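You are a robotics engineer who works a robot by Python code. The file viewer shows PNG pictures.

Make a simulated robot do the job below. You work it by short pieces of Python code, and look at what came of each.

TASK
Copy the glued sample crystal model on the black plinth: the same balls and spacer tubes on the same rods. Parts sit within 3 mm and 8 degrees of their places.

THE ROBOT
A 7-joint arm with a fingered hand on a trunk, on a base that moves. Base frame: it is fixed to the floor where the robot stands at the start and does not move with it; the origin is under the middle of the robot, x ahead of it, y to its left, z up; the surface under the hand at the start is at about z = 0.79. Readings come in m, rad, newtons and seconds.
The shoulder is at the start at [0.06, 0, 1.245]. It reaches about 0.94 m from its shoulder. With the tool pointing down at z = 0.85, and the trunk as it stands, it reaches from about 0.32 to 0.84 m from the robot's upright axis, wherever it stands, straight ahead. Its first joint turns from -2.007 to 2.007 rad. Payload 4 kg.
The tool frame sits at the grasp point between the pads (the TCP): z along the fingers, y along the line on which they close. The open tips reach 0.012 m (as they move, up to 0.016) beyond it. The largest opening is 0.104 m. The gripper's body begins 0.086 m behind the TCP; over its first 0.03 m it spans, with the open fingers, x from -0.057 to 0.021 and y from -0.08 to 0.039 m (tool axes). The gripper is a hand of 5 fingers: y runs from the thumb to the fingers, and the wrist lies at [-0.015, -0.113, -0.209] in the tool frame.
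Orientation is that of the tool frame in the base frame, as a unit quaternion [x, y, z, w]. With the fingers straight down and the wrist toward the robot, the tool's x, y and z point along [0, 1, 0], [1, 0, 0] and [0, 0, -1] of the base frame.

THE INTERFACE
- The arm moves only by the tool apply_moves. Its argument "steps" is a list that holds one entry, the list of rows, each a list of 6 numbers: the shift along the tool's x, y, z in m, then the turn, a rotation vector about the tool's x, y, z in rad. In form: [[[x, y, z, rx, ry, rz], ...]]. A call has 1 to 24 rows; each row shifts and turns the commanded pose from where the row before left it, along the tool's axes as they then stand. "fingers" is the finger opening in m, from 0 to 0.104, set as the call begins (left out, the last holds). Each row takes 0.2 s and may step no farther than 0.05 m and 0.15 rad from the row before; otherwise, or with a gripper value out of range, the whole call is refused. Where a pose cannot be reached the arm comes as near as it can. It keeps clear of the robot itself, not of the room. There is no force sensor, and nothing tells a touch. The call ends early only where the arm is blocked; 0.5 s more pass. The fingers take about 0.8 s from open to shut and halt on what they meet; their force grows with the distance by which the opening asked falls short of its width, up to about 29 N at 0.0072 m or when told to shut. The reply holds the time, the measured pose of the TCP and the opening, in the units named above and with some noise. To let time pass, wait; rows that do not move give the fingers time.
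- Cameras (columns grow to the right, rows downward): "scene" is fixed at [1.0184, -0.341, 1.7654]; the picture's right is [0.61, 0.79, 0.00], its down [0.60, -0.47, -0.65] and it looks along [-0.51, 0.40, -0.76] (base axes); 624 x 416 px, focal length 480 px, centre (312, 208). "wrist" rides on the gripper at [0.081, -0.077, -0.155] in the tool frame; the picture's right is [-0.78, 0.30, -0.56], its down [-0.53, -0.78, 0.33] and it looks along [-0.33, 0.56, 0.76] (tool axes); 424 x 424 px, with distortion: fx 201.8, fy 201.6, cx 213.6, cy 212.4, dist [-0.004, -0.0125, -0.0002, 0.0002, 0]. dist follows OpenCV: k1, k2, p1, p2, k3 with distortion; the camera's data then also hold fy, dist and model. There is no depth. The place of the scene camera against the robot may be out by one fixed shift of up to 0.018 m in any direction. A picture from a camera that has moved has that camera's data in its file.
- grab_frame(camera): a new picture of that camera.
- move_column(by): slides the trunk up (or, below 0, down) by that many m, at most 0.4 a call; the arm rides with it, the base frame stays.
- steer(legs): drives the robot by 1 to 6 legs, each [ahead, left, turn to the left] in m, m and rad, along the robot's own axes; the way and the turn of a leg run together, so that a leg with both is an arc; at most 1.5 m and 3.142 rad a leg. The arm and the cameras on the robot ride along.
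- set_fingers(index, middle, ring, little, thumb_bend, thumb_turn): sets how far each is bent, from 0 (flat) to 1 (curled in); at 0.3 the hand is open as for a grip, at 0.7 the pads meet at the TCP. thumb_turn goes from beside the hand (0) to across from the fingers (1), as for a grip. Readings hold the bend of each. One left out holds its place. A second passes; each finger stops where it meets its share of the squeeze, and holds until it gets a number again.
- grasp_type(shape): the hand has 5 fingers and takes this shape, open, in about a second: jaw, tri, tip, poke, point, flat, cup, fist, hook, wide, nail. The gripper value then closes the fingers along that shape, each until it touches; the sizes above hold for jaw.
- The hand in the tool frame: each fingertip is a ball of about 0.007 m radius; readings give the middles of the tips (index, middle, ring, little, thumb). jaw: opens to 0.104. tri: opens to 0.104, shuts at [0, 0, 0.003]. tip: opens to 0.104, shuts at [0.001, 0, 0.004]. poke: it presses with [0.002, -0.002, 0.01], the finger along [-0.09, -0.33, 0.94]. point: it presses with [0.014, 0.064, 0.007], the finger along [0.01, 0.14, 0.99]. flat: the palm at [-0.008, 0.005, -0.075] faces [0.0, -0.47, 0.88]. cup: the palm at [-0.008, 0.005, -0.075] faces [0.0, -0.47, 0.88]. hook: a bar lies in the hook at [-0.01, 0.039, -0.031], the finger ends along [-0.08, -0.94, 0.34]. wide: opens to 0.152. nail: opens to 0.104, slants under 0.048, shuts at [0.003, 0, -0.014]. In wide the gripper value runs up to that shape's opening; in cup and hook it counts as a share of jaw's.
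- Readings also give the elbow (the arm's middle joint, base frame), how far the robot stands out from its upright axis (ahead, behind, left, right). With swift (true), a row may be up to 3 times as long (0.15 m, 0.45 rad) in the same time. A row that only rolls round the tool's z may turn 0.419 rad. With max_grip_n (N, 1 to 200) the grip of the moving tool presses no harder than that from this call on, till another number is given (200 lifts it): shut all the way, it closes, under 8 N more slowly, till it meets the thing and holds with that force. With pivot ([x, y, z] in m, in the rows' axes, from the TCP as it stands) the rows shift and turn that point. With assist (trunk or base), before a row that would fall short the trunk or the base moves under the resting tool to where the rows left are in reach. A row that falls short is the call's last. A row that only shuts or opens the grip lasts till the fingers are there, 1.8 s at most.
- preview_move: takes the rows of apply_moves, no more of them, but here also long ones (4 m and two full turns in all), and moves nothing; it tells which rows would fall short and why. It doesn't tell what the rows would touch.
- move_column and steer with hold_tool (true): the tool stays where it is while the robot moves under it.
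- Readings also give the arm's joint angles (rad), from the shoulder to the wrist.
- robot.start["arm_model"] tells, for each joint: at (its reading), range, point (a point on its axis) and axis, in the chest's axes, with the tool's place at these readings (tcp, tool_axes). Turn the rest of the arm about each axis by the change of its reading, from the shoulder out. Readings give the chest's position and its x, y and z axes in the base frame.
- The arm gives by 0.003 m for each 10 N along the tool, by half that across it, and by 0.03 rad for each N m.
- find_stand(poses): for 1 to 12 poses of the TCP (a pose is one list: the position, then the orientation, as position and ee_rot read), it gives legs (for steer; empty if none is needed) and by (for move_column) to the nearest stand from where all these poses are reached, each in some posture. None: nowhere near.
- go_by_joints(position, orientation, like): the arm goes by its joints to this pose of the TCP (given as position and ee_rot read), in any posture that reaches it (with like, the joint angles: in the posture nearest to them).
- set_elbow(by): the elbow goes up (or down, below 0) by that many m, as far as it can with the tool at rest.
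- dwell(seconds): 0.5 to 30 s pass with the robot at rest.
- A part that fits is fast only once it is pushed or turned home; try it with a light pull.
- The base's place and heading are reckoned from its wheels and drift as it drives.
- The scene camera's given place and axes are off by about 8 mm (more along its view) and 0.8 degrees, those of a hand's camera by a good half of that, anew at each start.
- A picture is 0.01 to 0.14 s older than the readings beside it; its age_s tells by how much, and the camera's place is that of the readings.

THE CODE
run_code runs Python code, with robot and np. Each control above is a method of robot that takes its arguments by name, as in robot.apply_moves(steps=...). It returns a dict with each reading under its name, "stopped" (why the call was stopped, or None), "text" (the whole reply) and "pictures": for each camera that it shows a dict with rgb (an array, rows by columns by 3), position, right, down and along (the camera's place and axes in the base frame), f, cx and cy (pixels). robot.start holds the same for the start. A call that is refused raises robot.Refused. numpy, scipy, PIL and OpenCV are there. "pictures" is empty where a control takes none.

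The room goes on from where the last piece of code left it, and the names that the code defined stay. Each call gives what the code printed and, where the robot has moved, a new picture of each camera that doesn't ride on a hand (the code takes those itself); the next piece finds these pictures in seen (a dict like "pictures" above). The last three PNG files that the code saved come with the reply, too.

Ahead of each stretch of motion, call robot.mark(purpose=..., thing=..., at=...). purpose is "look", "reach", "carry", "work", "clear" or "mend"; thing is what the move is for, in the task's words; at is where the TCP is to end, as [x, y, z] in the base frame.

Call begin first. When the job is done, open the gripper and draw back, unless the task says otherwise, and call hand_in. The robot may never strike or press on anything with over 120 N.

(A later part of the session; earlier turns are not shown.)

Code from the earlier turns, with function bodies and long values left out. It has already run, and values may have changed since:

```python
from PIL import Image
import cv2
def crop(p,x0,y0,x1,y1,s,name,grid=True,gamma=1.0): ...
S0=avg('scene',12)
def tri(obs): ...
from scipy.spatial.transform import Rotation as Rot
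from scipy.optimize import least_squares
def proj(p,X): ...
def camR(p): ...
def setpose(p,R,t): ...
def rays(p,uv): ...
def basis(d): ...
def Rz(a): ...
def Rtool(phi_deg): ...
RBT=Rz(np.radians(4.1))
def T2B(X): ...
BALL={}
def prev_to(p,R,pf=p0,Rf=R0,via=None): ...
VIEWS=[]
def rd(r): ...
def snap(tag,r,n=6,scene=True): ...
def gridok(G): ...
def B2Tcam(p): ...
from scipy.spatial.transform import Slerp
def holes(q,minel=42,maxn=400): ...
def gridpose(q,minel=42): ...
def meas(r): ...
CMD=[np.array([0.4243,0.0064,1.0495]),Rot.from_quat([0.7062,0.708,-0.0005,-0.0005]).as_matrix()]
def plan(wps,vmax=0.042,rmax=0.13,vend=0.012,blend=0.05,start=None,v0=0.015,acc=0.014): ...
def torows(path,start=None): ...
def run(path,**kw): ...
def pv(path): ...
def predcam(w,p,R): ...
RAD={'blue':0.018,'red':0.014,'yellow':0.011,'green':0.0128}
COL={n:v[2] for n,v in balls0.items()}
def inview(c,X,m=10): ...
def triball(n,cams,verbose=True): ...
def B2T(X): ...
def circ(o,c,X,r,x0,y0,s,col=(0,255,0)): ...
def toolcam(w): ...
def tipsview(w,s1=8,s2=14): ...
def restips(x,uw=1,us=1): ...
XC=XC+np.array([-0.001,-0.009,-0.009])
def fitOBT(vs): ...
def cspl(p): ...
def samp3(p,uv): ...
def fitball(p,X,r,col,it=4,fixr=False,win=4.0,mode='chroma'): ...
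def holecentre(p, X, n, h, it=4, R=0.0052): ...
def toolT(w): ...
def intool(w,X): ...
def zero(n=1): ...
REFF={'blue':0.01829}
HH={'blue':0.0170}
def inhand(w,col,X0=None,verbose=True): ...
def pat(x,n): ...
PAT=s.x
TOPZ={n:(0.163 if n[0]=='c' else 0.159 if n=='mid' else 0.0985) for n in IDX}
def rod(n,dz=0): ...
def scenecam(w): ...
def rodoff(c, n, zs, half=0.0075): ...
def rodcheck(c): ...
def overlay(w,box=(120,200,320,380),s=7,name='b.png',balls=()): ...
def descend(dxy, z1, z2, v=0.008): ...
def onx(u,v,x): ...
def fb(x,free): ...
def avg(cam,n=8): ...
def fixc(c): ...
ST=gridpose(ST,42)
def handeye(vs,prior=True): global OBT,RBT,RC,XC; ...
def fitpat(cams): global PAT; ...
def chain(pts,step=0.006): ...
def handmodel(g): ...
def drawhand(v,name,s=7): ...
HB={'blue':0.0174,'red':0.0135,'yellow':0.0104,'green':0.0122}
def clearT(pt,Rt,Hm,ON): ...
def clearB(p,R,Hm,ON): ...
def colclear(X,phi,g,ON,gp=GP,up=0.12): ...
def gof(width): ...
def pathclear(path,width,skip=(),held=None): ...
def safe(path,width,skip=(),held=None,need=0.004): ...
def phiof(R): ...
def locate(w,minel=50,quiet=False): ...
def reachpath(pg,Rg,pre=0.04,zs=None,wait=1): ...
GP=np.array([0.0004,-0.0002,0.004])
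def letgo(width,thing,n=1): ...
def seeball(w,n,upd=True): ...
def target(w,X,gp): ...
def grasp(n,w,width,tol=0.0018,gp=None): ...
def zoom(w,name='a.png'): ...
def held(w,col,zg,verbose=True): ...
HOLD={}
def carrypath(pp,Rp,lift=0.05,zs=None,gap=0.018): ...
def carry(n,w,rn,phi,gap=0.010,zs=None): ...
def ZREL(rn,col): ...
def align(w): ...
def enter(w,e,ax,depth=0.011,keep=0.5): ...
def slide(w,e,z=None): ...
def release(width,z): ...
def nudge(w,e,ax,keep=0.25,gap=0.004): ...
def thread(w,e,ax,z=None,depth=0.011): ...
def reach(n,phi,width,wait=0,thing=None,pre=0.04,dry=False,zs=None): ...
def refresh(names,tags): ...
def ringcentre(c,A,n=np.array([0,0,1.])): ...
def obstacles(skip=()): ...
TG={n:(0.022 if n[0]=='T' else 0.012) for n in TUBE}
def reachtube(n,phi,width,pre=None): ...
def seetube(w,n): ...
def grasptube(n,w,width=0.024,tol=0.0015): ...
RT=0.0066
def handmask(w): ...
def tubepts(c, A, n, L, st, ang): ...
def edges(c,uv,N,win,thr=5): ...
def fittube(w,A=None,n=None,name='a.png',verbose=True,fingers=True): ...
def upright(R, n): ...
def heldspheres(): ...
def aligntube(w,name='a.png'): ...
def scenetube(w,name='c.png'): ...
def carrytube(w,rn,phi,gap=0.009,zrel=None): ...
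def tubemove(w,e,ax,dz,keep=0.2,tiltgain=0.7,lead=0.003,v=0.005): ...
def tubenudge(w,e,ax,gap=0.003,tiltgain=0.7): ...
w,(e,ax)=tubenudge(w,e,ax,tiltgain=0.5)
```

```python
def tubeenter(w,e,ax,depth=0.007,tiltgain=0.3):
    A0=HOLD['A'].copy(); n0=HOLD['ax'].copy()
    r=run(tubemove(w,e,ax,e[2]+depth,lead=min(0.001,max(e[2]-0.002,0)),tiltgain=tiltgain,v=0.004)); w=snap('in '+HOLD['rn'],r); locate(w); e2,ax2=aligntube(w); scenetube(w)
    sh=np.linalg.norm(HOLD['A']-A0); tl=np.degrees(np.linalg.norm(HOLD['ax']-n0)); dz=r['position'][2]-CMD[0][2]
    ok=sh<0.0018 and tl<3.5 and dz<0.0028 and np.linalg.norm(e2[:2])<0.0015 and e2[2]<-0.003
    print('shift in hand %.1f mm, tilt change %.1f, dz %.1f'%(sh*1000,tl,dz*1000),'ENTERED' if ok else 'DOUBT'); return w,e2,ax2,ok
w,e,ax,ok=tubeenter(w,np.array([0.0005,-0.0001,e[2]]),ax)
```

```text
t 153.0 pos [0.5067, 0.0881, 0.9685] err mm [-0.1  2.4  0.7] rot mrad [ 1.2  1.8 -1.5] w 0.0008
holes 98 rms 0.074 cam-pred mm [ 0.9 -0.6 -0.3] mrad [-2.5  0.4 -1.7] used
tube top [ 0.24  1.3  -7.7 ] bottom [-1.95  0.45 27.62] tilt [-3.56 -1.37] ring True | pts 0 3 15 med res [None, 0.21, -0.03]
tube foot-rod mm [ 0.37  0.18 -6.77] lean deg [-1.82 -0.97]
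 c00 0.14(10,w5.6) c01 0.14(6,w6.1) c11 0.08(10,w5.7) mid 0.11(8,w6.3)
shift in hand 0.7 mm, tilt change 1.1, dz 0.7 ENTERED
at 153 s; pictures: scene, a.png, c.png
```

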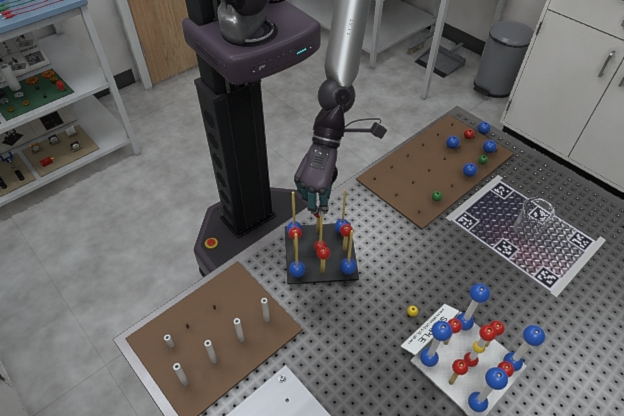

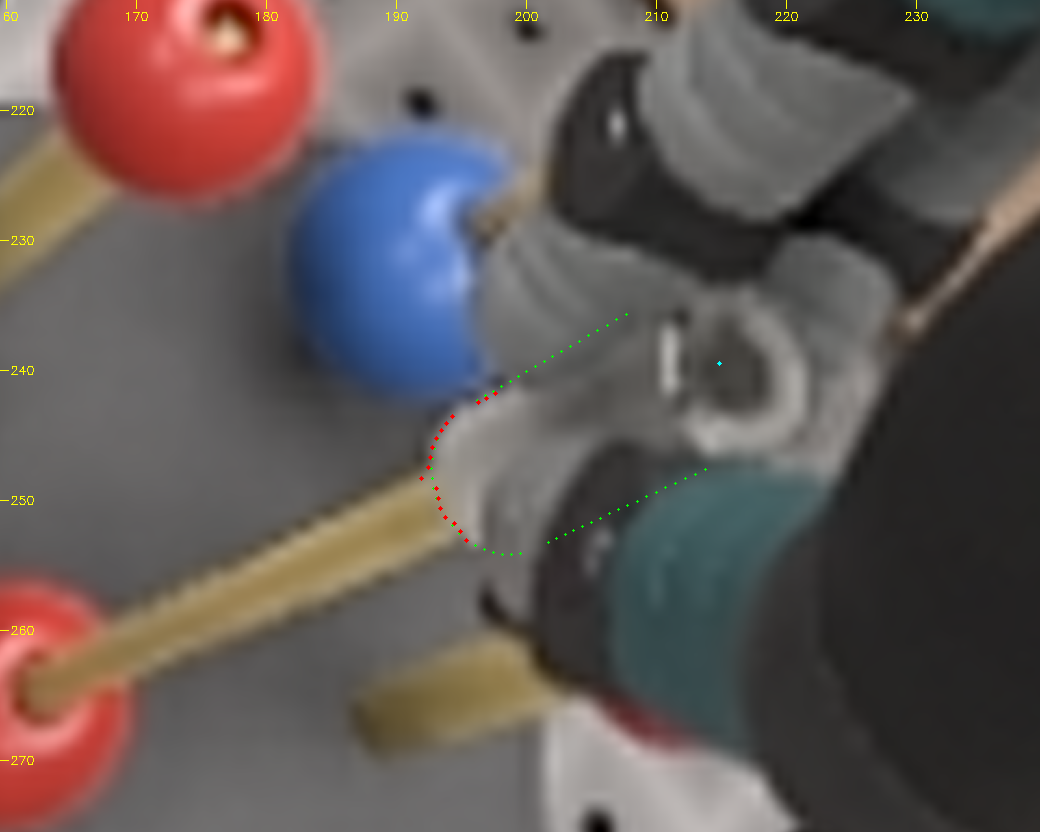

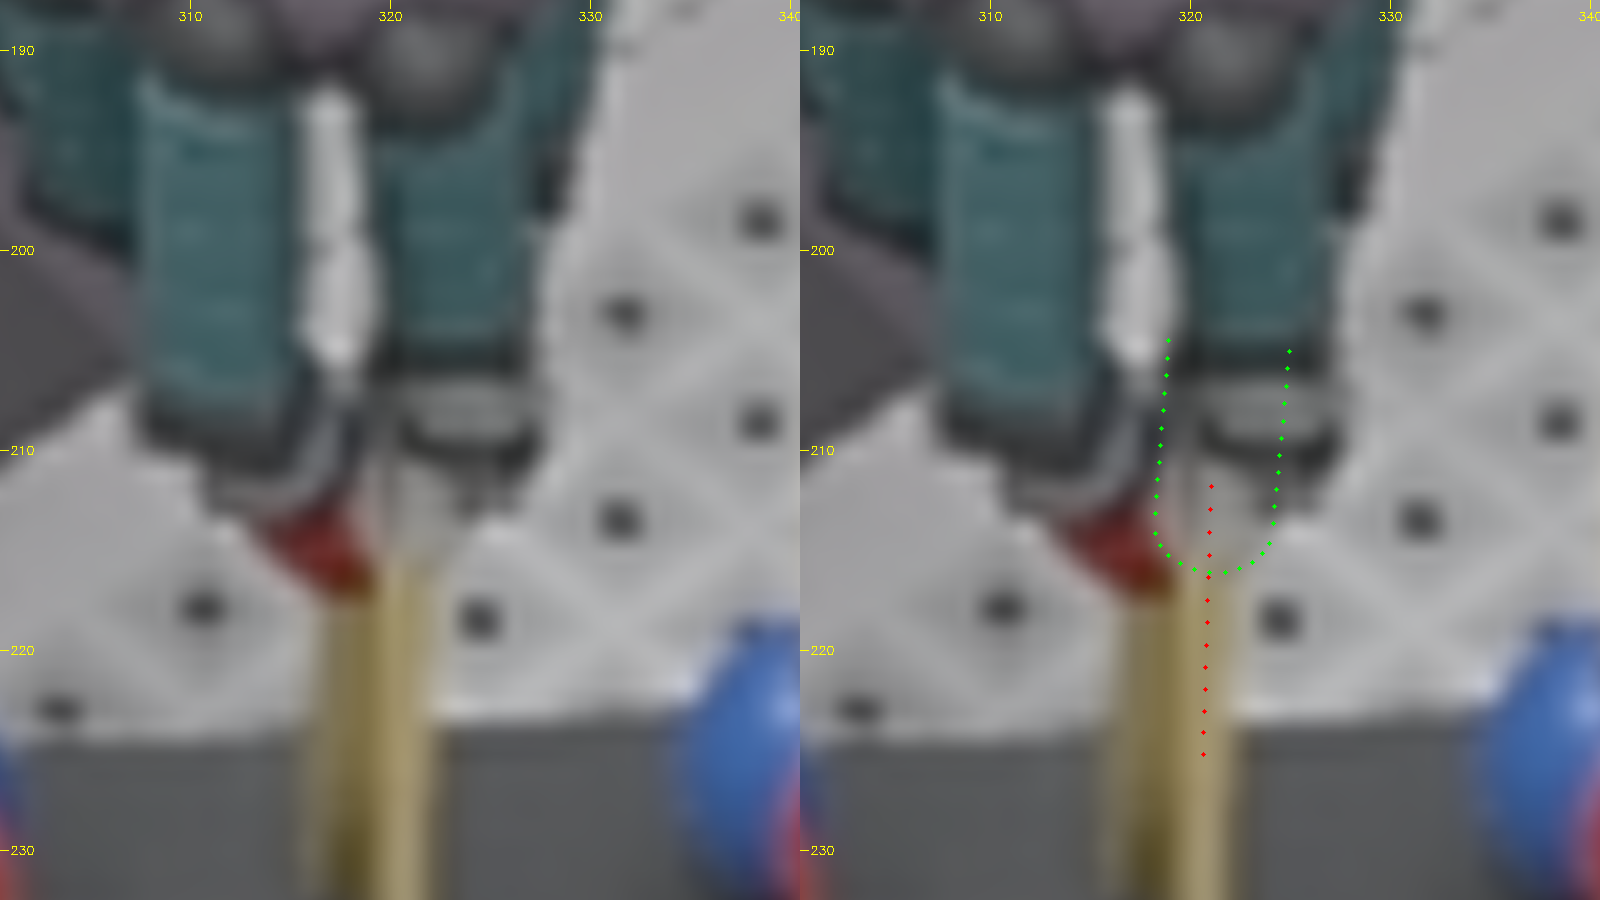

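```python
def tubeslide(w,e,z=None,v=0.014):
    rn=HOLD['rn']; z=HOLD['zrel'] if z is None else z; dz=z-(TOPZ[rn]+e[2])
    path=plan([(CMD[0]+[0,0,dz],CMD[1])],vmax=v,v0=0.007,vend=0.007,acc=0.006)
    c=pathclear(path,0.024,skip=[rn,HOLD['n']]); print('clear',c); assert c[0]>0.003
    r=run(path); w=snap('down '+rn,r); locate(w,quiet=True); HOLD['topfree']=False; e,ax=aligntube(w); print('foot z',(TOPZ[rn]+e[2]).round(4)); overlay(w); return w
w=tubeslide(w,e)
phis=list(range(-120,121,10)); print('     ',' '.join('%4d'%p for p in phis))
ON=obstacles(['Y']); print('%5s'%'Y',' '.join('%4d'%(1000*colclear(BALL['Y'],p,0.0225,ON,gp=GP+[0,0,0.001])[0]) for p in phis))
print([colclear(BALL['Y'],p,0.0225,ON,gp=GP+[0,0,0.001])[1] for p in phis])
print('     ',' '.join('  ok' if prev_to(T2B(BALL['Y'])+[0,0,0.004],Rtool(p),*CMD,via=[(CMD[0]+[0,0,0.12],CMD[1])]).startswith('every') else '  --' for p in phis))
v=[v for v in VIEWS if v['tag']=='hover c11'][0]; crop(v,0,100,110,230,9,'c.png')
```

```text
clear (np.float64(0.01615802944244247), 'e2red', 6)
t 155.3 pos [0.506, 0.0855, 0.8997] err mm [-0.8 -0.2  2.1] rot mrad [-0.7  1.3 -3.5] w 0.0012
tube top [-0.53  1.45 -7.73] bottom [-1.86 -0.1  27.61] tilt [-2.14 -2.52] ring False | pts 0 4 14 med res [None, 0.08, -0.01]
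tube foot-rod mm [ -0.52   0.29 -77.31] lean deg [-0.99  0.74]
 c00 0.08(9,w5.8) c01 0.13(7,w6.1) c11 -0.15(10,w5.7) mid 0.15(5,w5.9)
foot z 0.0817
      -120 -110 -100  -90  -80  -70  -60  -50  -40  -30  -20  -10    0   10   20   30   40   50   60   70   80   90  100  110  120
    Y    8    2    1    9   13    7    3    0   -4   -5   -6   -7   -5   -6   -7   -5   -5   -3    0    4    8   14   18    9    0
['label', 'sample', 'sample', 'sample', 'label', 'label', 'label', 'label', 'label', 'label', 'label', 'label', 'label', 'label', 'label', 'label', 'label', 'label', 'label', 'label', 'label', 'label', 'label', 'sample', 'sample']
        --   --   --   --   --   ok   ok   ok   ok   ok   ok   ok   ok   ok   ok   ok   ok   ok   --   --   --   --   --   --   --
at 155 s; pictures: scene, a.png, b.png, c.png
```

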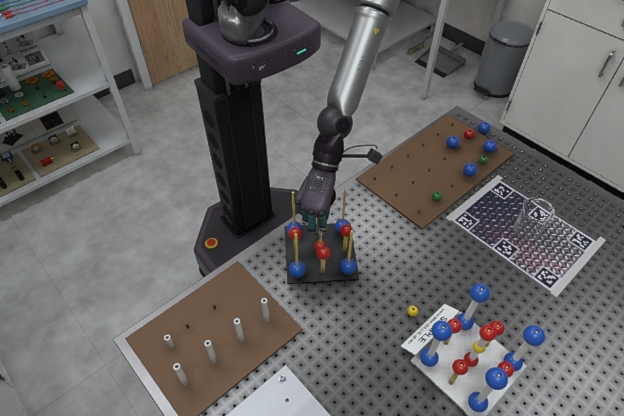

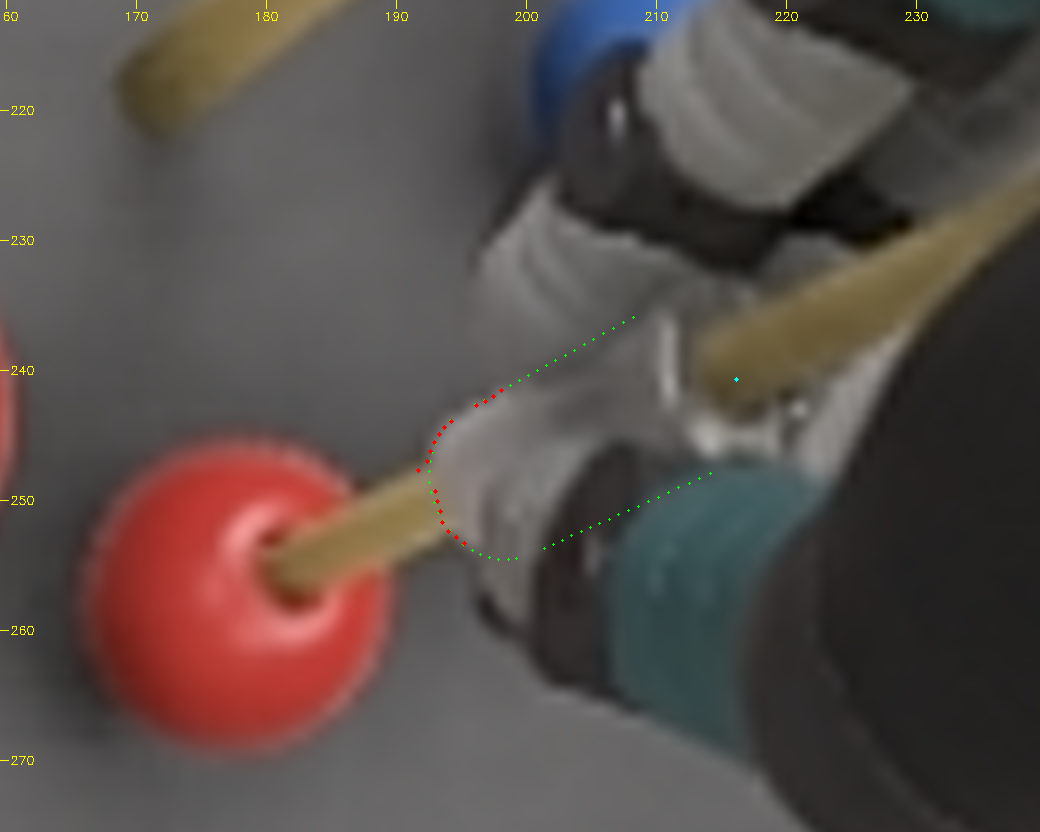

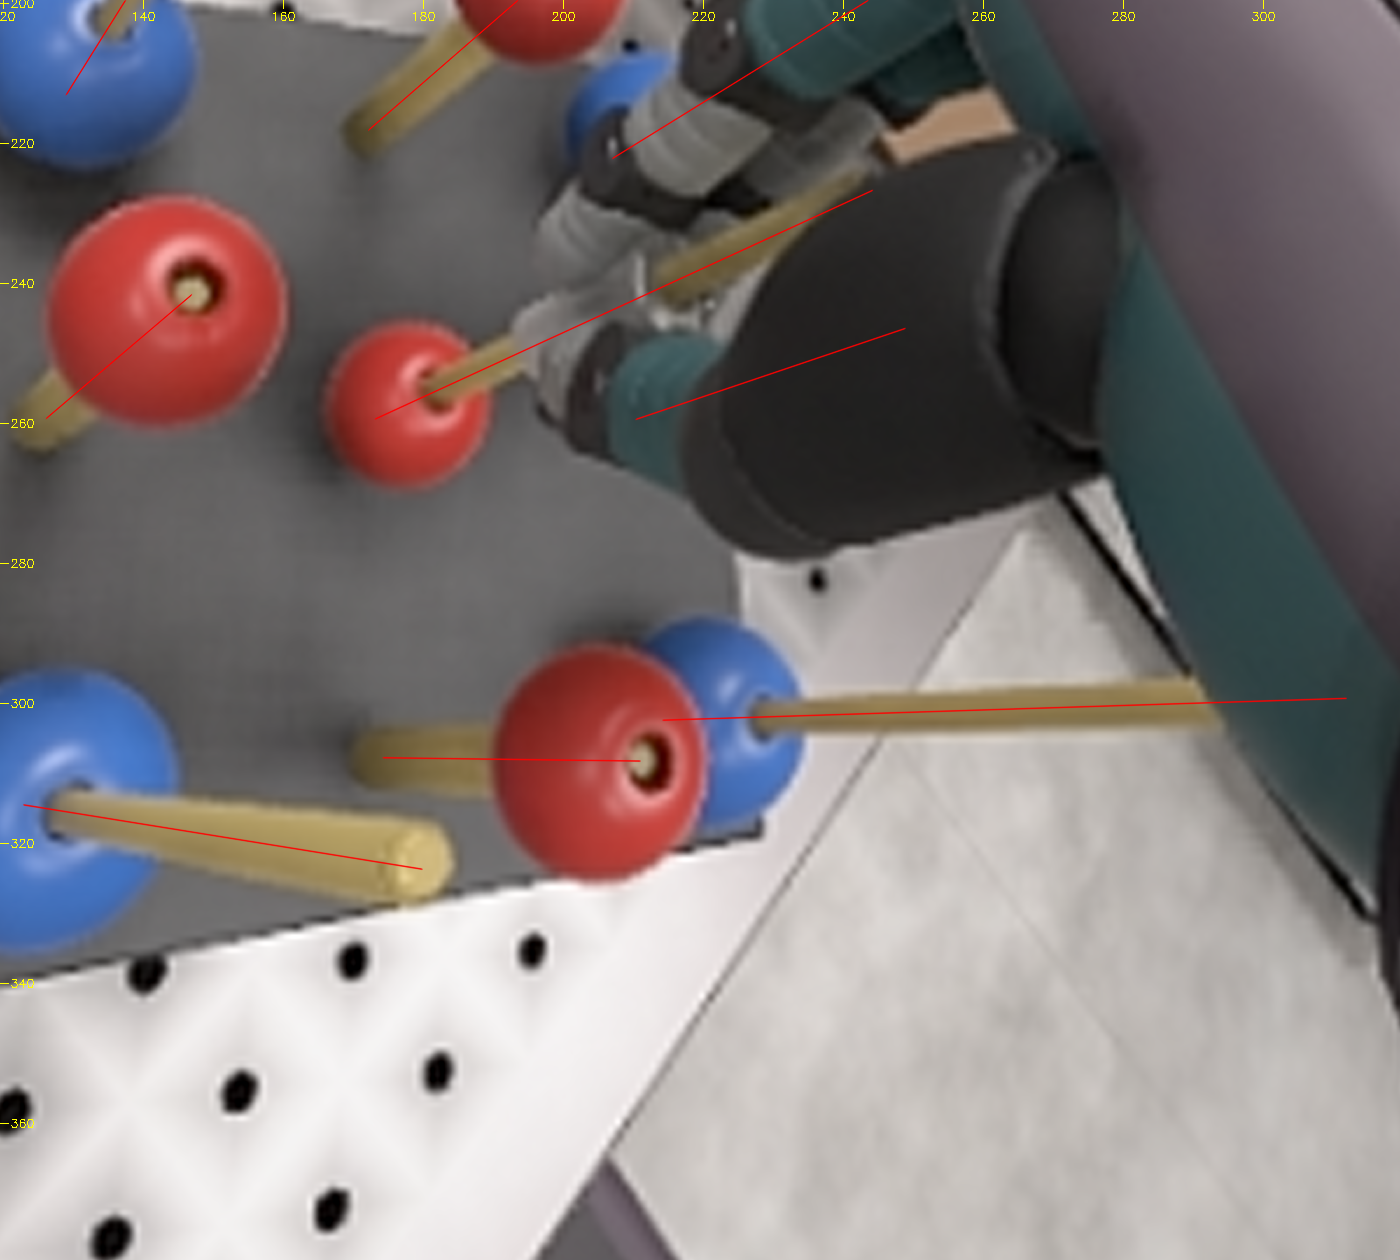

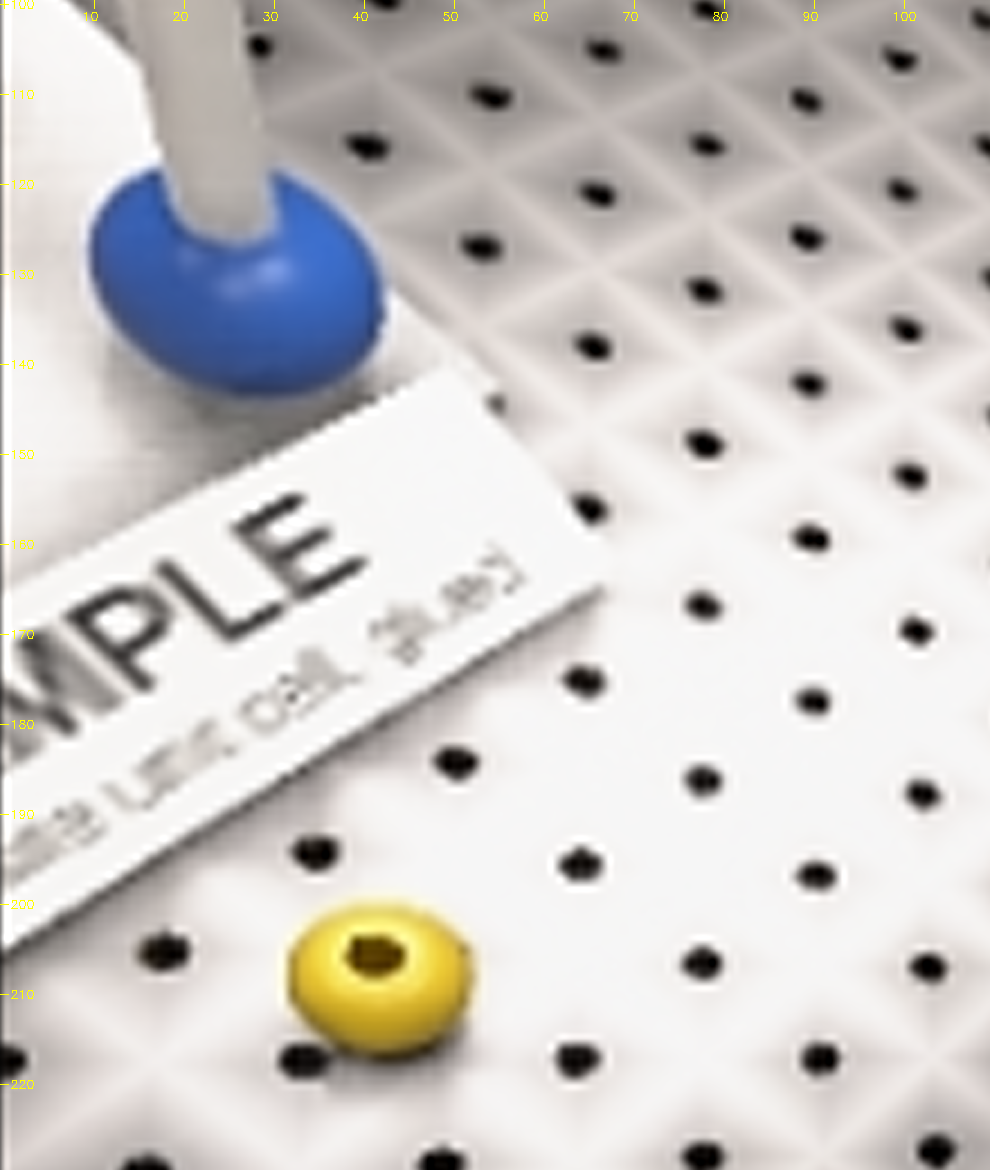

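```python
W0T=VIEWS[0]['T']; vh=v['T']
for nm,o in [('FR',[(vh,67.3,165),(ST,400.2,345.3),(W0T,118.5,82.5)]),('RR',[(vh,49,140),(ST,413.5,354),(W0T,126.7,70)]),('FL',[(ST,444,303),(W0T,58.5,39.5)]),('RL',[(ST,458.5,310.5),(W0T,69,27)])]:
    X,e_=tri(o); print(nm,(X*1000).round(1),np.round(np.array(e_)*1000,1))
SAMPLE={}
cams=[setpose(S0,camR(ST),ST['position'])]+[v['T'] for v in VIEWS if v['tag'] in('start','after steer','over plinth','pre B4','pre B2','pre R1','pre B3','hover c11')]
for i in(-1,0,1):
    for j in(-1,0,1):
        L_=[('blue',0.0295),('blue',0.1495)] if abs(i*j)==1 else [('red',0.0295),('yellow',0.0895),('red',0.1495)] if i==j==0 else [('red',0.0895)]
        for col,z in L_:
            BALL['tmp']=np.array([0.512+0.06*i,0.1828+0.06*j,z]); COL['tmp']=col; X=triball('tmp',cams,verbose=False)
            print(i,j,col,None if X is None else (X*1000).round(1)); SAMPLE[(i,j,z)]=X
del BALL['tmp']
```

```text
FR [391.9 110.2   5.3] [2.8 1.5 2.7]
RR [427.1 108.2  25.7] [1.4 2.5 1.6]
FL [391.3 257.    9.5] [0.4 0.4]
RL [427.7 255.6  27.3] [0. 0.]
-1 -1 blue [451.9 123.4  29.3]
-1 -1 blue [452.  123.2 148.7]
-1 0 red [452.  183.5  88.9]
-1 1 blue [451.9 243.6  29.5]
-1 1 blue [451.7 243.3 148.9]
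0 -1 red [512.  123.3  88.6]
0 0 red [511.1 183.5  29.5]
0 0 yellow [511.5 183.3  89.1]
0 0 red [511.6 183.3 149.4]
0 1 red [512.4 242.6  88.5]
1 -1 blue [571.9 124.   26.6]
1 -1 blue [571.7 123.2 148.9]
1 0 red [571.9 185.2  88.9]
1 1 blue [572.5 242.7  29.3]
1 1 blue [571.8 243.3 149. ]
at 155 s; pictures: none, as the robot has not moved
```

```python
_obst3=obstacles
def obstacles(skip=()):
    O,N=_obst3(skip); k=[i for i,n in enumerate(N) if n!='label']; O=O[k]; N=[N[i] for i in k]
    E=[(x,y,0.0,0.007+(x-0.392)*0.55,0.004) for x in np.arange(0.394,0.43,0.006) for y in np.arange(0.11,0.26,0.005)]
    return np.vstack([O,E]),N+['label']*len(E)
RAD['yellow']=0.0113; HB['yellow']=0.0106; BALL['Y']=np.array([0.3557,0.1885,0.012])
ON=obstacles(['Y']); print([(p,round(1000*colclear(BALL['Y'],p,0.0225,ON,gp=GP+[0,0,0.001])[0])) for p in range(-70,-29,10)])
release(0.034,(0.043,0.0785))
w=reach('Y',-58,0.034); crop(w,0,0,424,424,2.5,'c.png'); crop(w['scene'],270,170,400,300,7,'d.png'); zoom(w)
X,reff=seeball(w,'Y')
for h in(0.009,0.0095,0.010): print(h,((holecentre(w['T'],X,np.array([0,0,1.]),h)[0]-X)*1000).round(2))
```

```text
[(-70, 12), (-60, 9), (-50, 6), (-40, 4), (-30, 2)]
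t 156.9 pos [0.5058, 0.0854, 0.8996] err mm [-1.  -0.3  2. ] rot mrad [-0.7  1.3 -3.5] w 0.033
own part (np.float64(0.014894646784283667), 'mid', 1)
rows 14 clear 14.9 mm mid row 1; every row is in reach
t 160.2 pos [0.7603, 0.1454, 0.8437] err mm [-0.2 -0.3 -0.7] rot mrad [-4.4  0.8 -3.6] w 0.0329
holes 39 rms 0.086 cam-pred mm [-0.  -0.2  0.4] mrad [ 1.3 -3.6  0.1] used
Y seen [355.9 188.8  12. ] was [355.7 188.5  12. ] reff 11.40 n 90 | with scene [355.7 188.6  11.5] miss 0.1
0.009 [ 0.24 -0.09  9.  ]
0.0095 [0.32 0.19 9.5 ]
0.01 [ 0.4   0.47 10.  ]
at 160 s; pictures: scene, c.png, d.png, a.png
```

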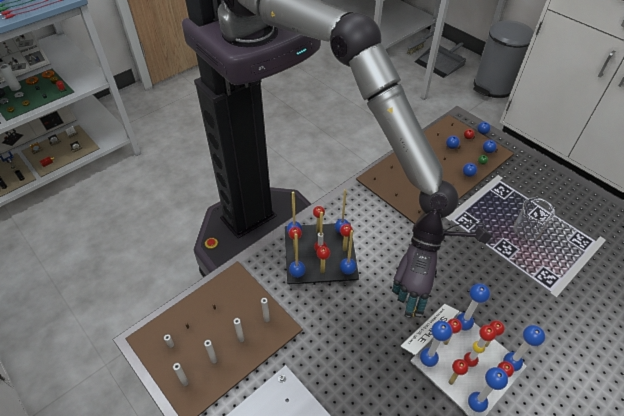

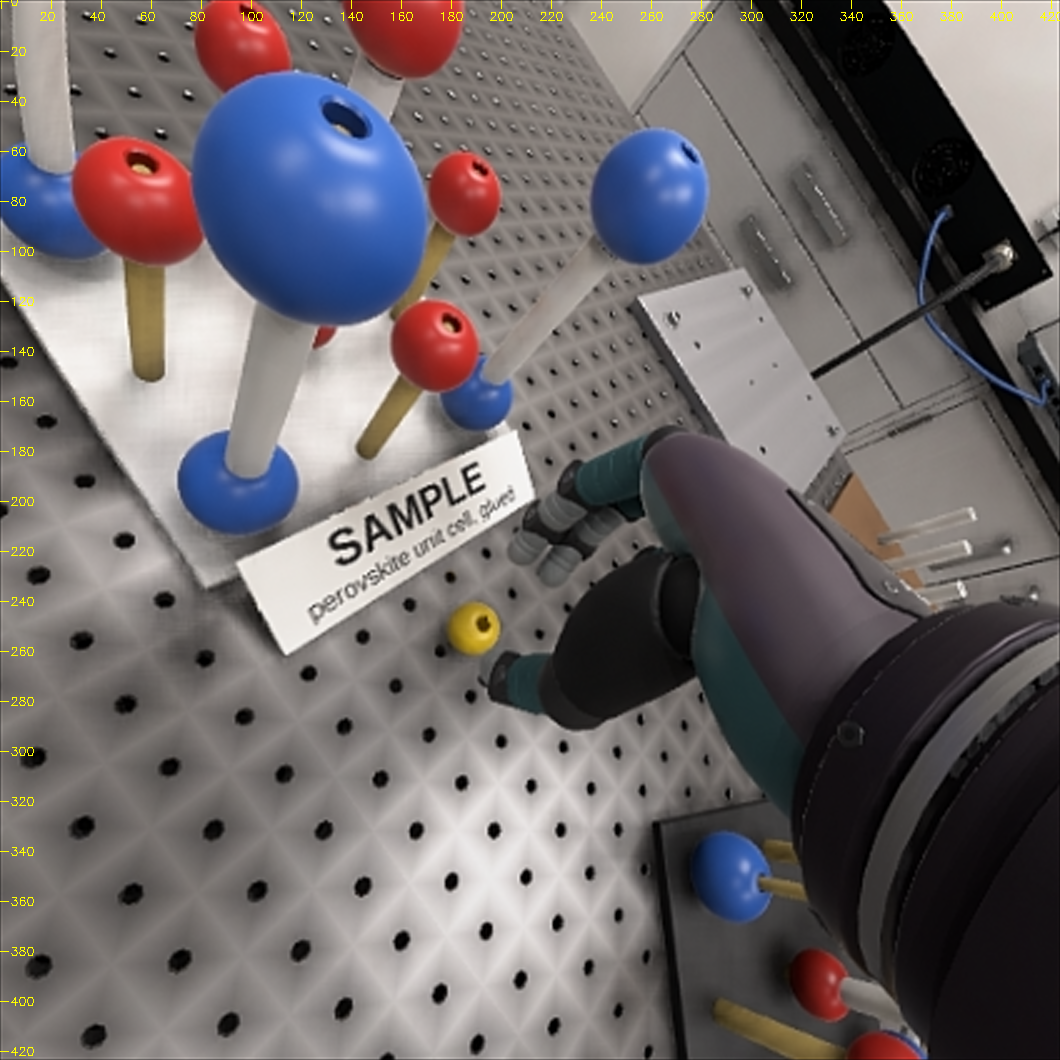

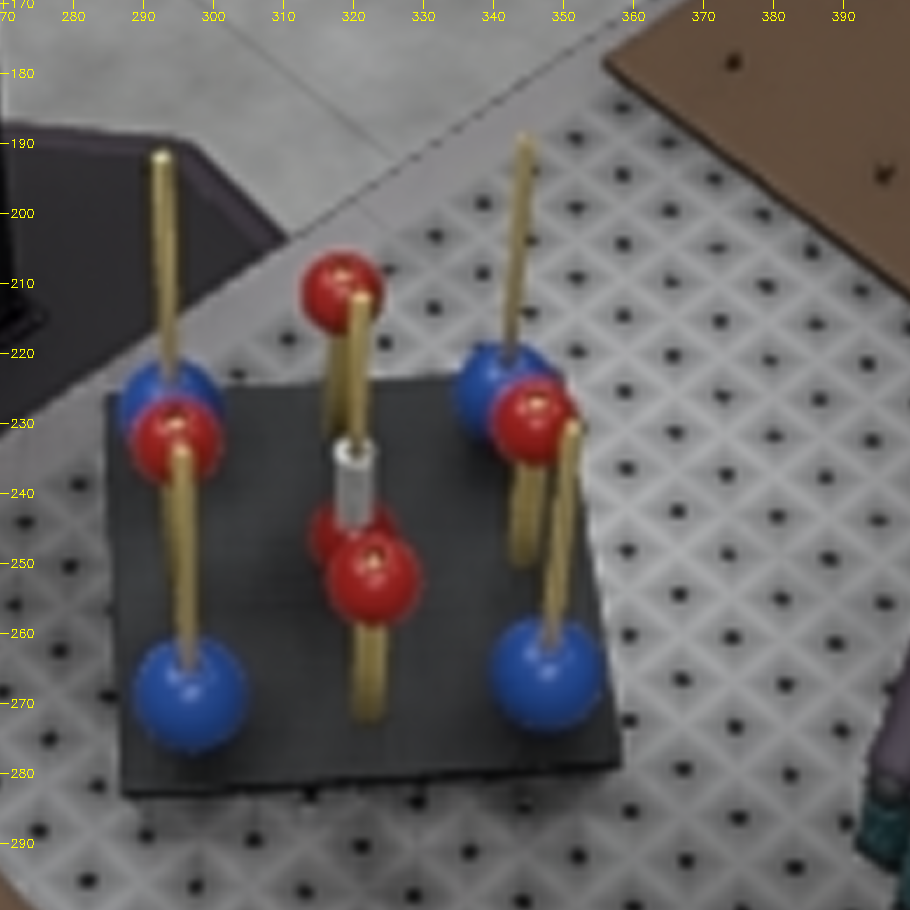

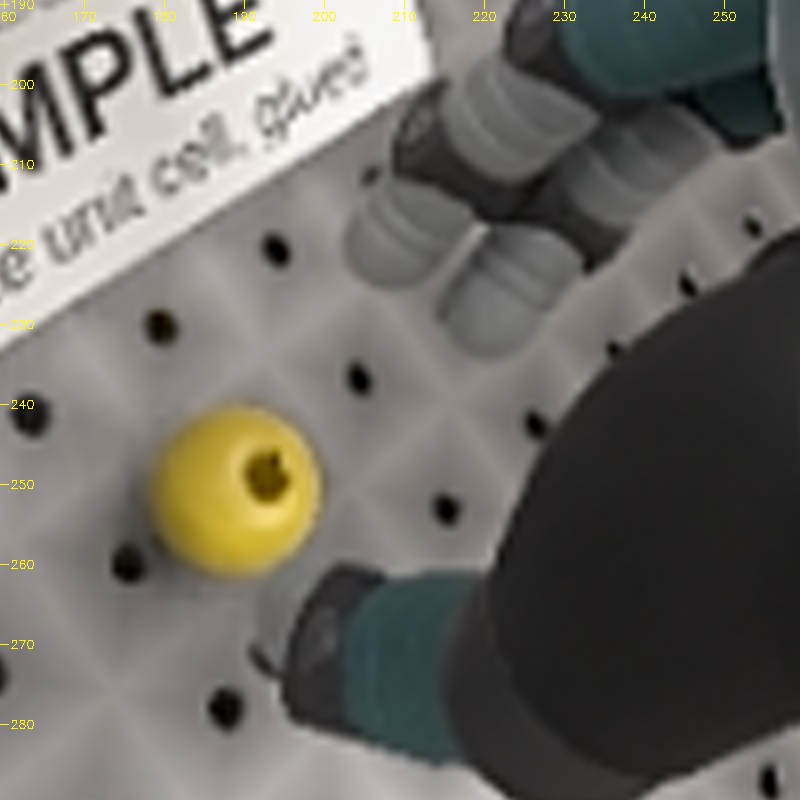

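```python
REFF['yellow']=0.01143; HH['yellow']=0.0092; BALL['Y'][2]=0.0117; HOLD.clear()
w,Xh,nh=grasp('Y',w,0.031,gp=GP+[0,0.0003,0.001]); zoom(w)
assert np.degrees(np.linalg.norm(nh[:2]))<7
w,(e,ax)=carry('Y',w,'mid',-55)
```

```text
Y seen [355.8 188.7  11.7] was [355.7 188.5  11.7] reff 11.42 n 90 | with scene [355.7 188.6  11.5] miss 0.1
rows 3 clear 8.1 mm label row 2; every row is in reach
t 161.2 pos [0.7599, 0.1443, 0.805] err mm [-0.1 -1.9 -0.2] rot mrad [-2.5  1.4 -3.6] w 0.0295
holes 26 rms 0.079 cam-pred mm [-0.4  0.1  0.3] mrad [ 1.  -4.1  0.7] NOT used
Y seen [355.6 188.7  11.7] was [355.7 188.5  11.7] reff 11.38 n 90 | with scene [355.6 188.6  11.5] miss 0.0
off centre mm [ 1.3 -1.3 -0.1]
t 162.0 pos [0.7615, 0.1472, 0.8044] err mm [ 1.2 -0.8 -0.9] rot mrad [-4.4  0.8 -3.6] w 0.0302
holes 24 rms 0.102 cam-pred mm [-1.4 -1.2  0.4] mrad [ 3.4 -5.   0.4] NOT used
Y seen [356.5 189.4  11.7] was [355.7 188.5  11.7] reff 11.40 n 90 | with scene [356.  188.8  11. ] miss 0.4
off centre mm [-0.5  0.1 -0.7]
in hand [-0.31  0.4   4.73] uv [208.12 243.18] n 90 mad 0.08 tilt deg [-1.1 -0.5] hole r 3.4 0.34
t 163.4 pos [0.7615, 0.1472, 0.8045] err mm [ 1.2 -0.8 -0.8] rot mrad [-4.4  0.8 -3.6] w 0.0174
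[[0.009, 0.0155, 0.004], [-0.0085, 0.0135, 0.0045], [-0.0007, -0.0168, 0.0026]]
in hand [-0.19  0.42  5.01] uv [207.89 243.17] n 72 mad 0.07 tilt deg [-0.9  1. ] hole r 3.4 0.37
held [0.1  0.12 4.42] depth votes [ 0.  -0.7 -0.9] uv [207.89 243.17] n 72 tilt [-0.9  1. ]
rows 12 clear 8.3 mm mid row 11; every row is in reach
t 166.5 pos [0.5065, 0.0859, 0.97] err mm [ 0.1  0.5 -2.6] rot mrad [-1.9 -0.6 -1.5] w 0.0162
holes 100 rms 0.064 cam-pred mm [ 0.  -0.2 -0.1] mrad [-0.2 -0.3  0.2] used
held [ 0.34 -0.23  4.47] depth votes [0.  1.2 2. ] uv [207.56 243.36] n 69 tilt [-2.5  0.7]
ball-rod mm [ 0.21  0.71 17.89] axis deg [-1.8 -1.8]
 c00 0.05(10,w5.6) c01 0.08(5,w6.1) c11 -0.02(10,w5.7) mid -0.06(9,w6.3)
at 166 s; pictures: scene, a.png, b.png
```

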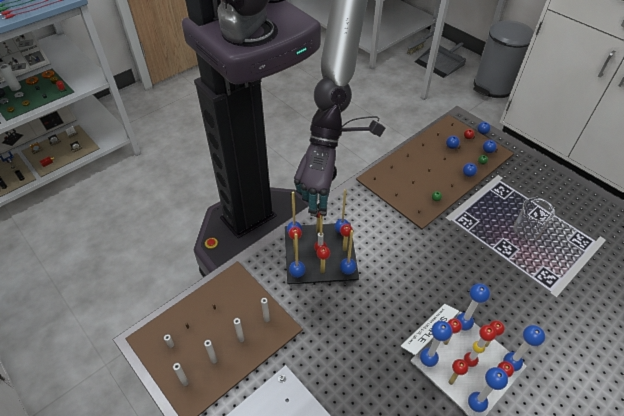

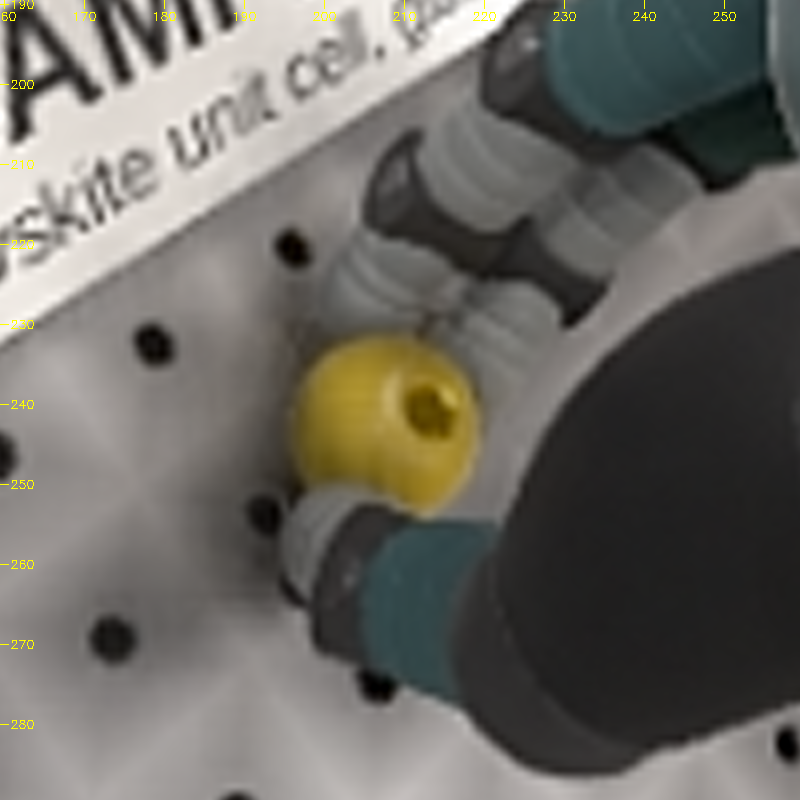

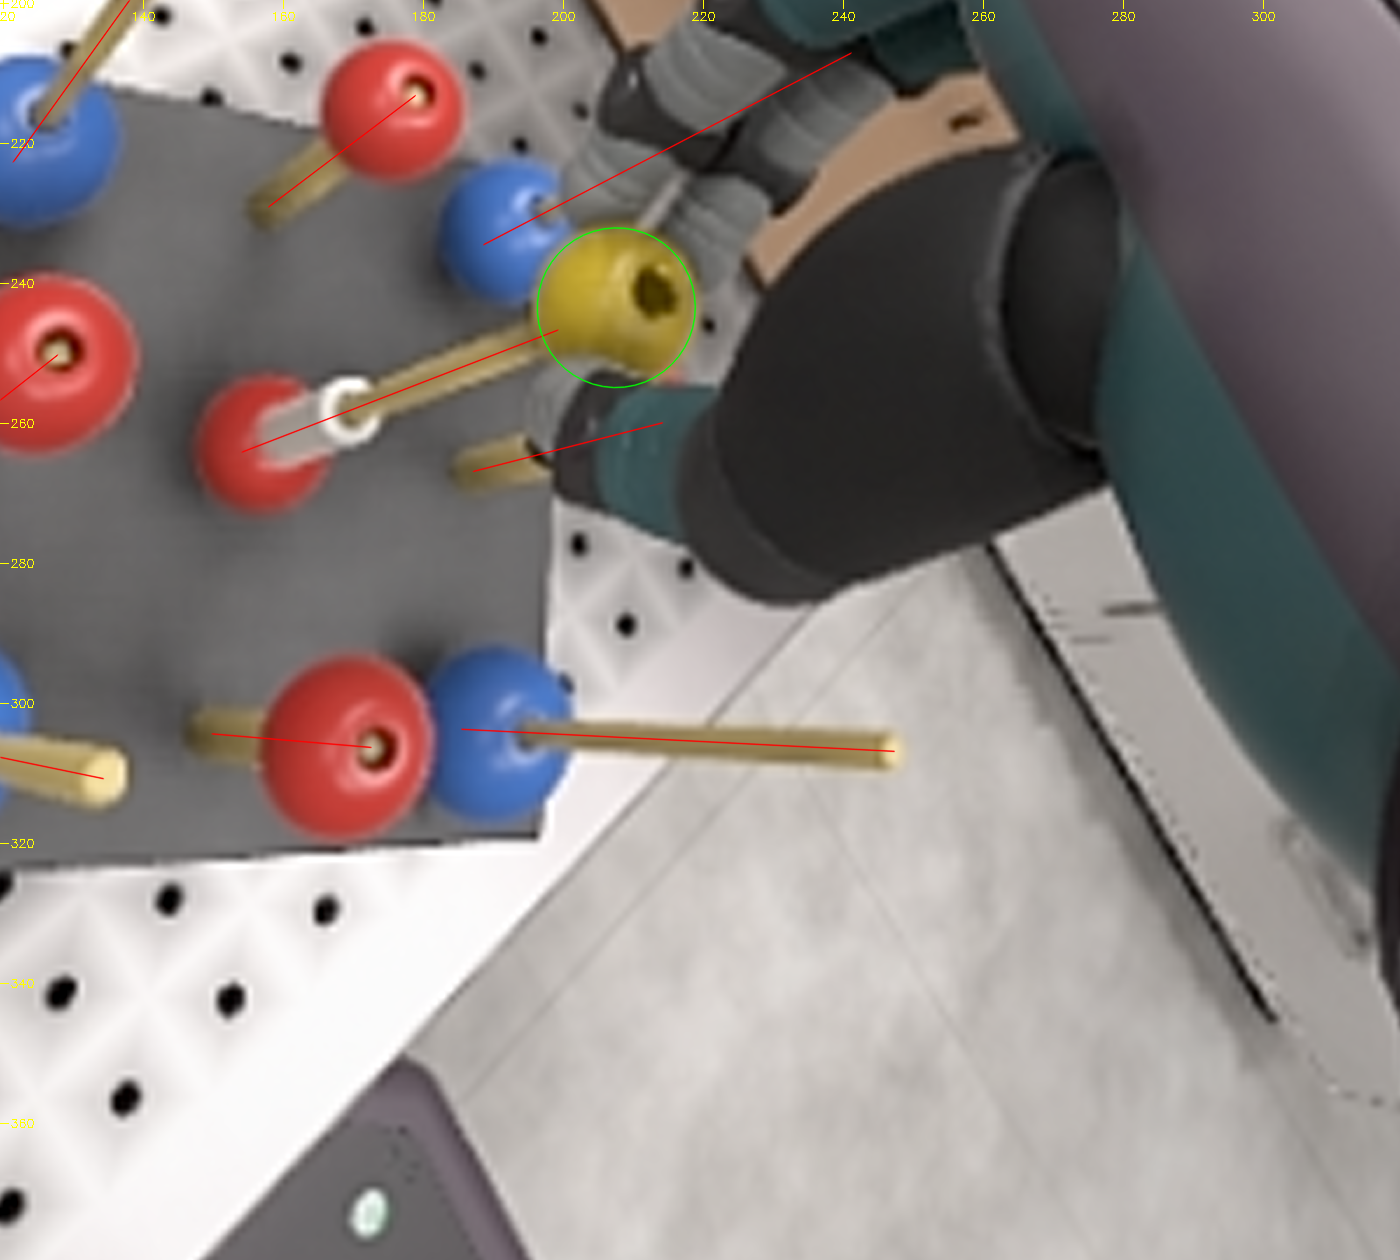

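```python
w,e,ok=thread(w,e,ax,depth=0.009,z=0.101)
```

```text
t 168.0 pos [0.5056, 0.0848, 0.9554] err mm [-0.5  0.2 -0.1] rot mrad [-1.9 -0.6 -1.5] w 0.0173
holes 93 rms 0.069 cam-pred mm [ 0.7  0.4 -0.5] mrad [ 0.2 -0.1  0.7] used
held [ 0.37 -0.03  4.38] depth votes [0.  2.1 2.6] uv [207.65 243.15] n 65 tilt [-0.6  1.4]
ball-rod mm [0.09 0.13 2.96] axis deg [ 0.1 -1.4]
 c00 0.13(10,w5.6) c01 0.19(6,w6.1) c11 -0.02(10,w5.5) mid 0.03(9,w6.3)
shift in hand 0.2 mm, tilt change 1.9, dz -0.1 ENTERED
clear (np.float64(0.012520143129361817), 'e2red', 4)
t 169.4 pos [0.5074, 0.0844, 0.8948] err mm [ 1.3 -0.2  0.2] rot mrad [-1.9 -0.6 -1.5] w 0.0189
held [ 0.1  -0.32  4.04] depth votes [0.  2.3 1. ] uv [207.95 243.47] n 67 tilt [-5.9 -0.4]
ball-rod [  0.18  -0.32 -58.02] z 0.101
at 169 s; pictures: scene, b.png
```

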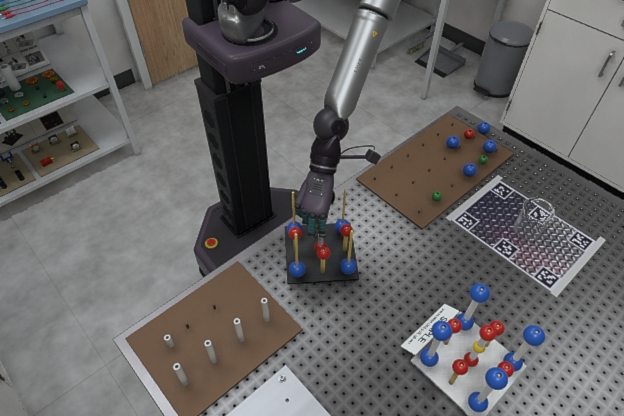

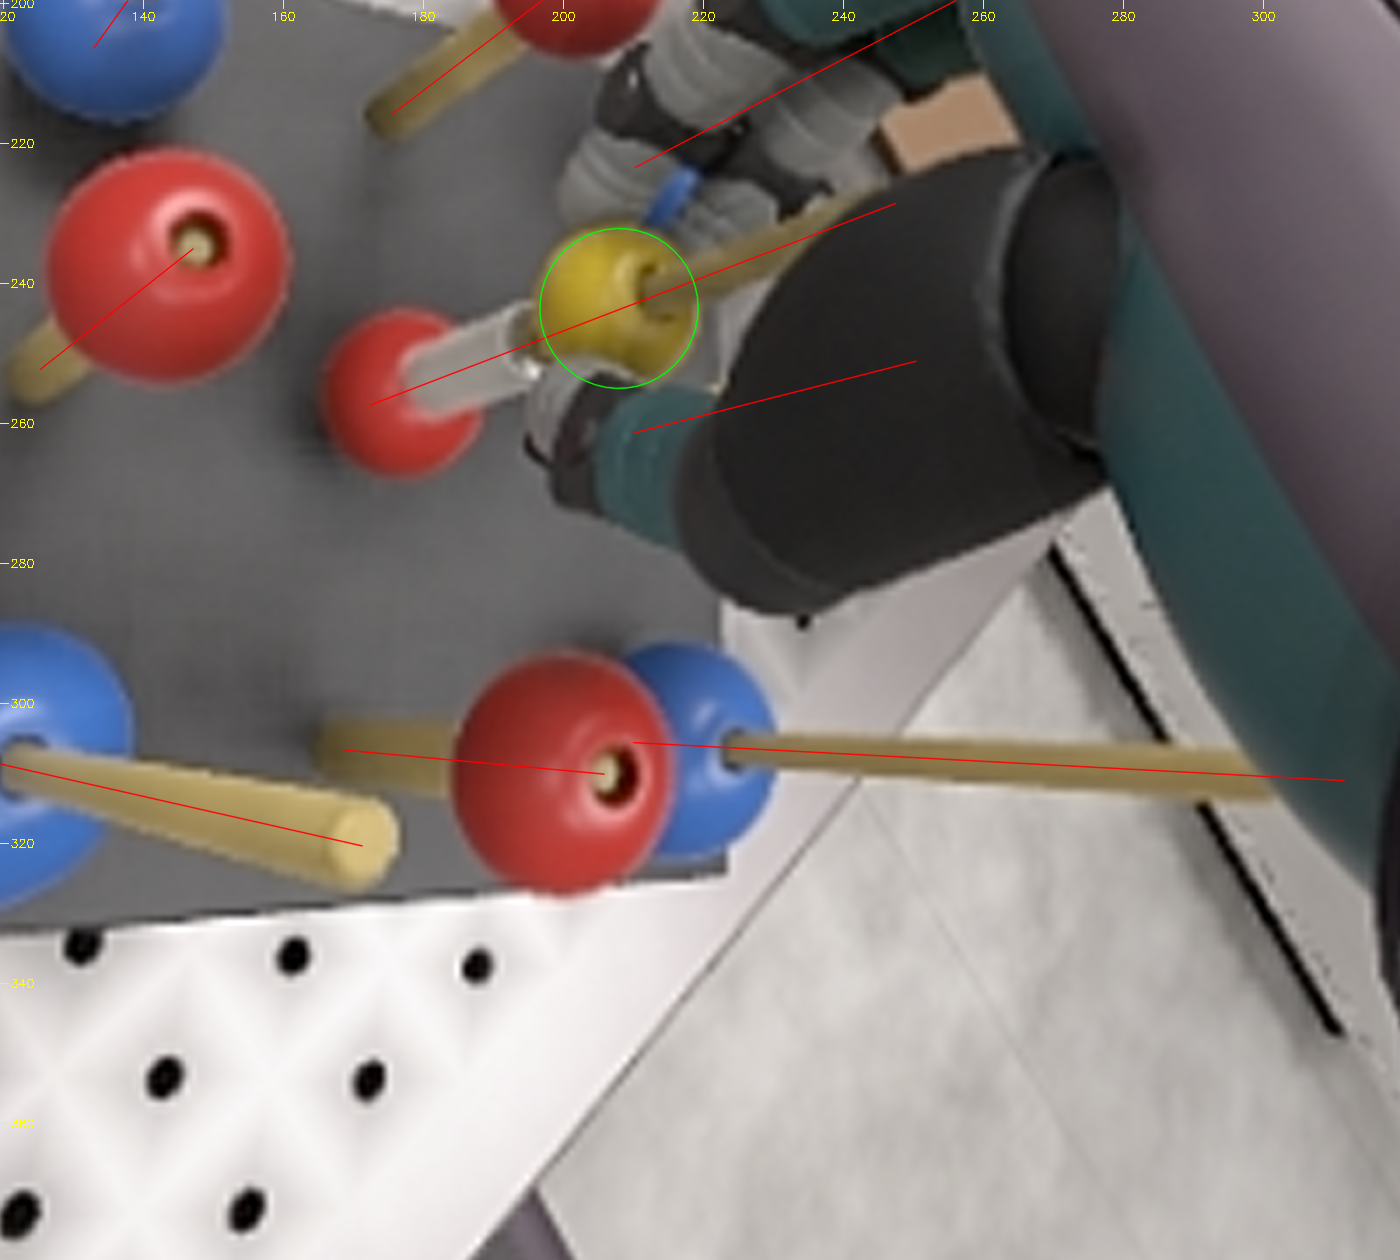

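```python
release(0.031,0.0889)
TG['S2']=0.010
w=reachtube('S2',-55,0.031); crop(w['scene'],270,170,400,300,7,'d.png')
w=grasptube('S2',w); fittube(HOLD['w0'],fingers=False,name=None); HOLD['A'],HOLD['ax']=fittube(w,name='b.png')
assert np.degrees(np.linalg.norm(HOLD['ax'][:2]))<5
w,(e,ax)=carrytube(w,'mid',-58,zrel=0.1015)
```

```text
t 170.8 pos [0.5077, 0.0843, 0.8946] err mm [ 1.6 -0.3  0. ] rot mrad [-1.9 -0.6 -1.5] w 0.0326
own part (np.float64(0.011415332395689844), 'midyellow', 0)
rows 16 clear 13.0 mm mid row 1; every row is in reach
t 175.3 pos [0.4986, -0.3155, 0.8556] err mm [-0.8  0.8 -0.8] rot mrad [ 0.   0.  -1.5] w 0.0327
S2 top [  63.7 -255.9   43.5] was [  63.6 -255.6   43.5] bore r 3.33 0.24
rows 3 clear 22.2 mm tubepin row 2; every row is in reach
t 176.4 pos [0.4988, -0.317, 0.8263] err mm [-1.   0.  -0.5] rot mrad [ 0.   0.  -1.5] w 0.0258
S2 top [  63.8 -256.3   43.5] was [  63.6 -255.6   43.5] bore r 3.33 0.28
off centre mm [ 0.7  0.5 -0.1]
t 177.8 pos [0.4989, -0.3171, 0.8265] err mm [-0.9 -0.1 -0.3] rot mrad [ 0.   0.  -1.5] w 0.0068
[[0.0088, 0.0076, 0.0043], [-0.0087, 0.008, 0.0033], [-0.0007, -0.012, 0.0018]]
tube top [ 0.71  1.32 -6.19] bottom [ 0.53  1.27 29.21] tilt [-0.3  -0.08] ring True | pts 16 18 16 med res [0.01, -0.03, 0.01]
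tube top [-0.34  0.5  -6.17] bottom [-0.89 -0.16 29.22] tilt [-0.89 -1.08] ring True | pts 0 8 19 med res [None, -0.04, 0.02]
rows 16 clear 8.0 mm mid row 15; every row is in reach
t 182.6 pos [0.5057, 0.0861, 0.9836] err mm [-1.   0.2 -2.2] rot mrad [4.4 0.6 0.9] w 0.0055
holes 109 rms 0.066 cam-pred mm [0.3 0.6 1.2] mrad [-2.   0.3 -0.1] used
tube top [ 0.52  2.73 -6.16] bottom [-0.85 -0.79 29.04] tilt [-2.22 -5.69] ring True | pts 0 8 17 med res [None, 0.13, -0.0]
tube foot-rod mm [-1.06  1.18  8.38] lean deg [-3.38  3.59]
 c00 0.08(10,w5.7) c01 0.18(5,w6.0) c11 0.07(10,w5.6) mid 0.10(5,w6.4)
at 183 s; pictures: scene, b.png, a.png, c.png
```

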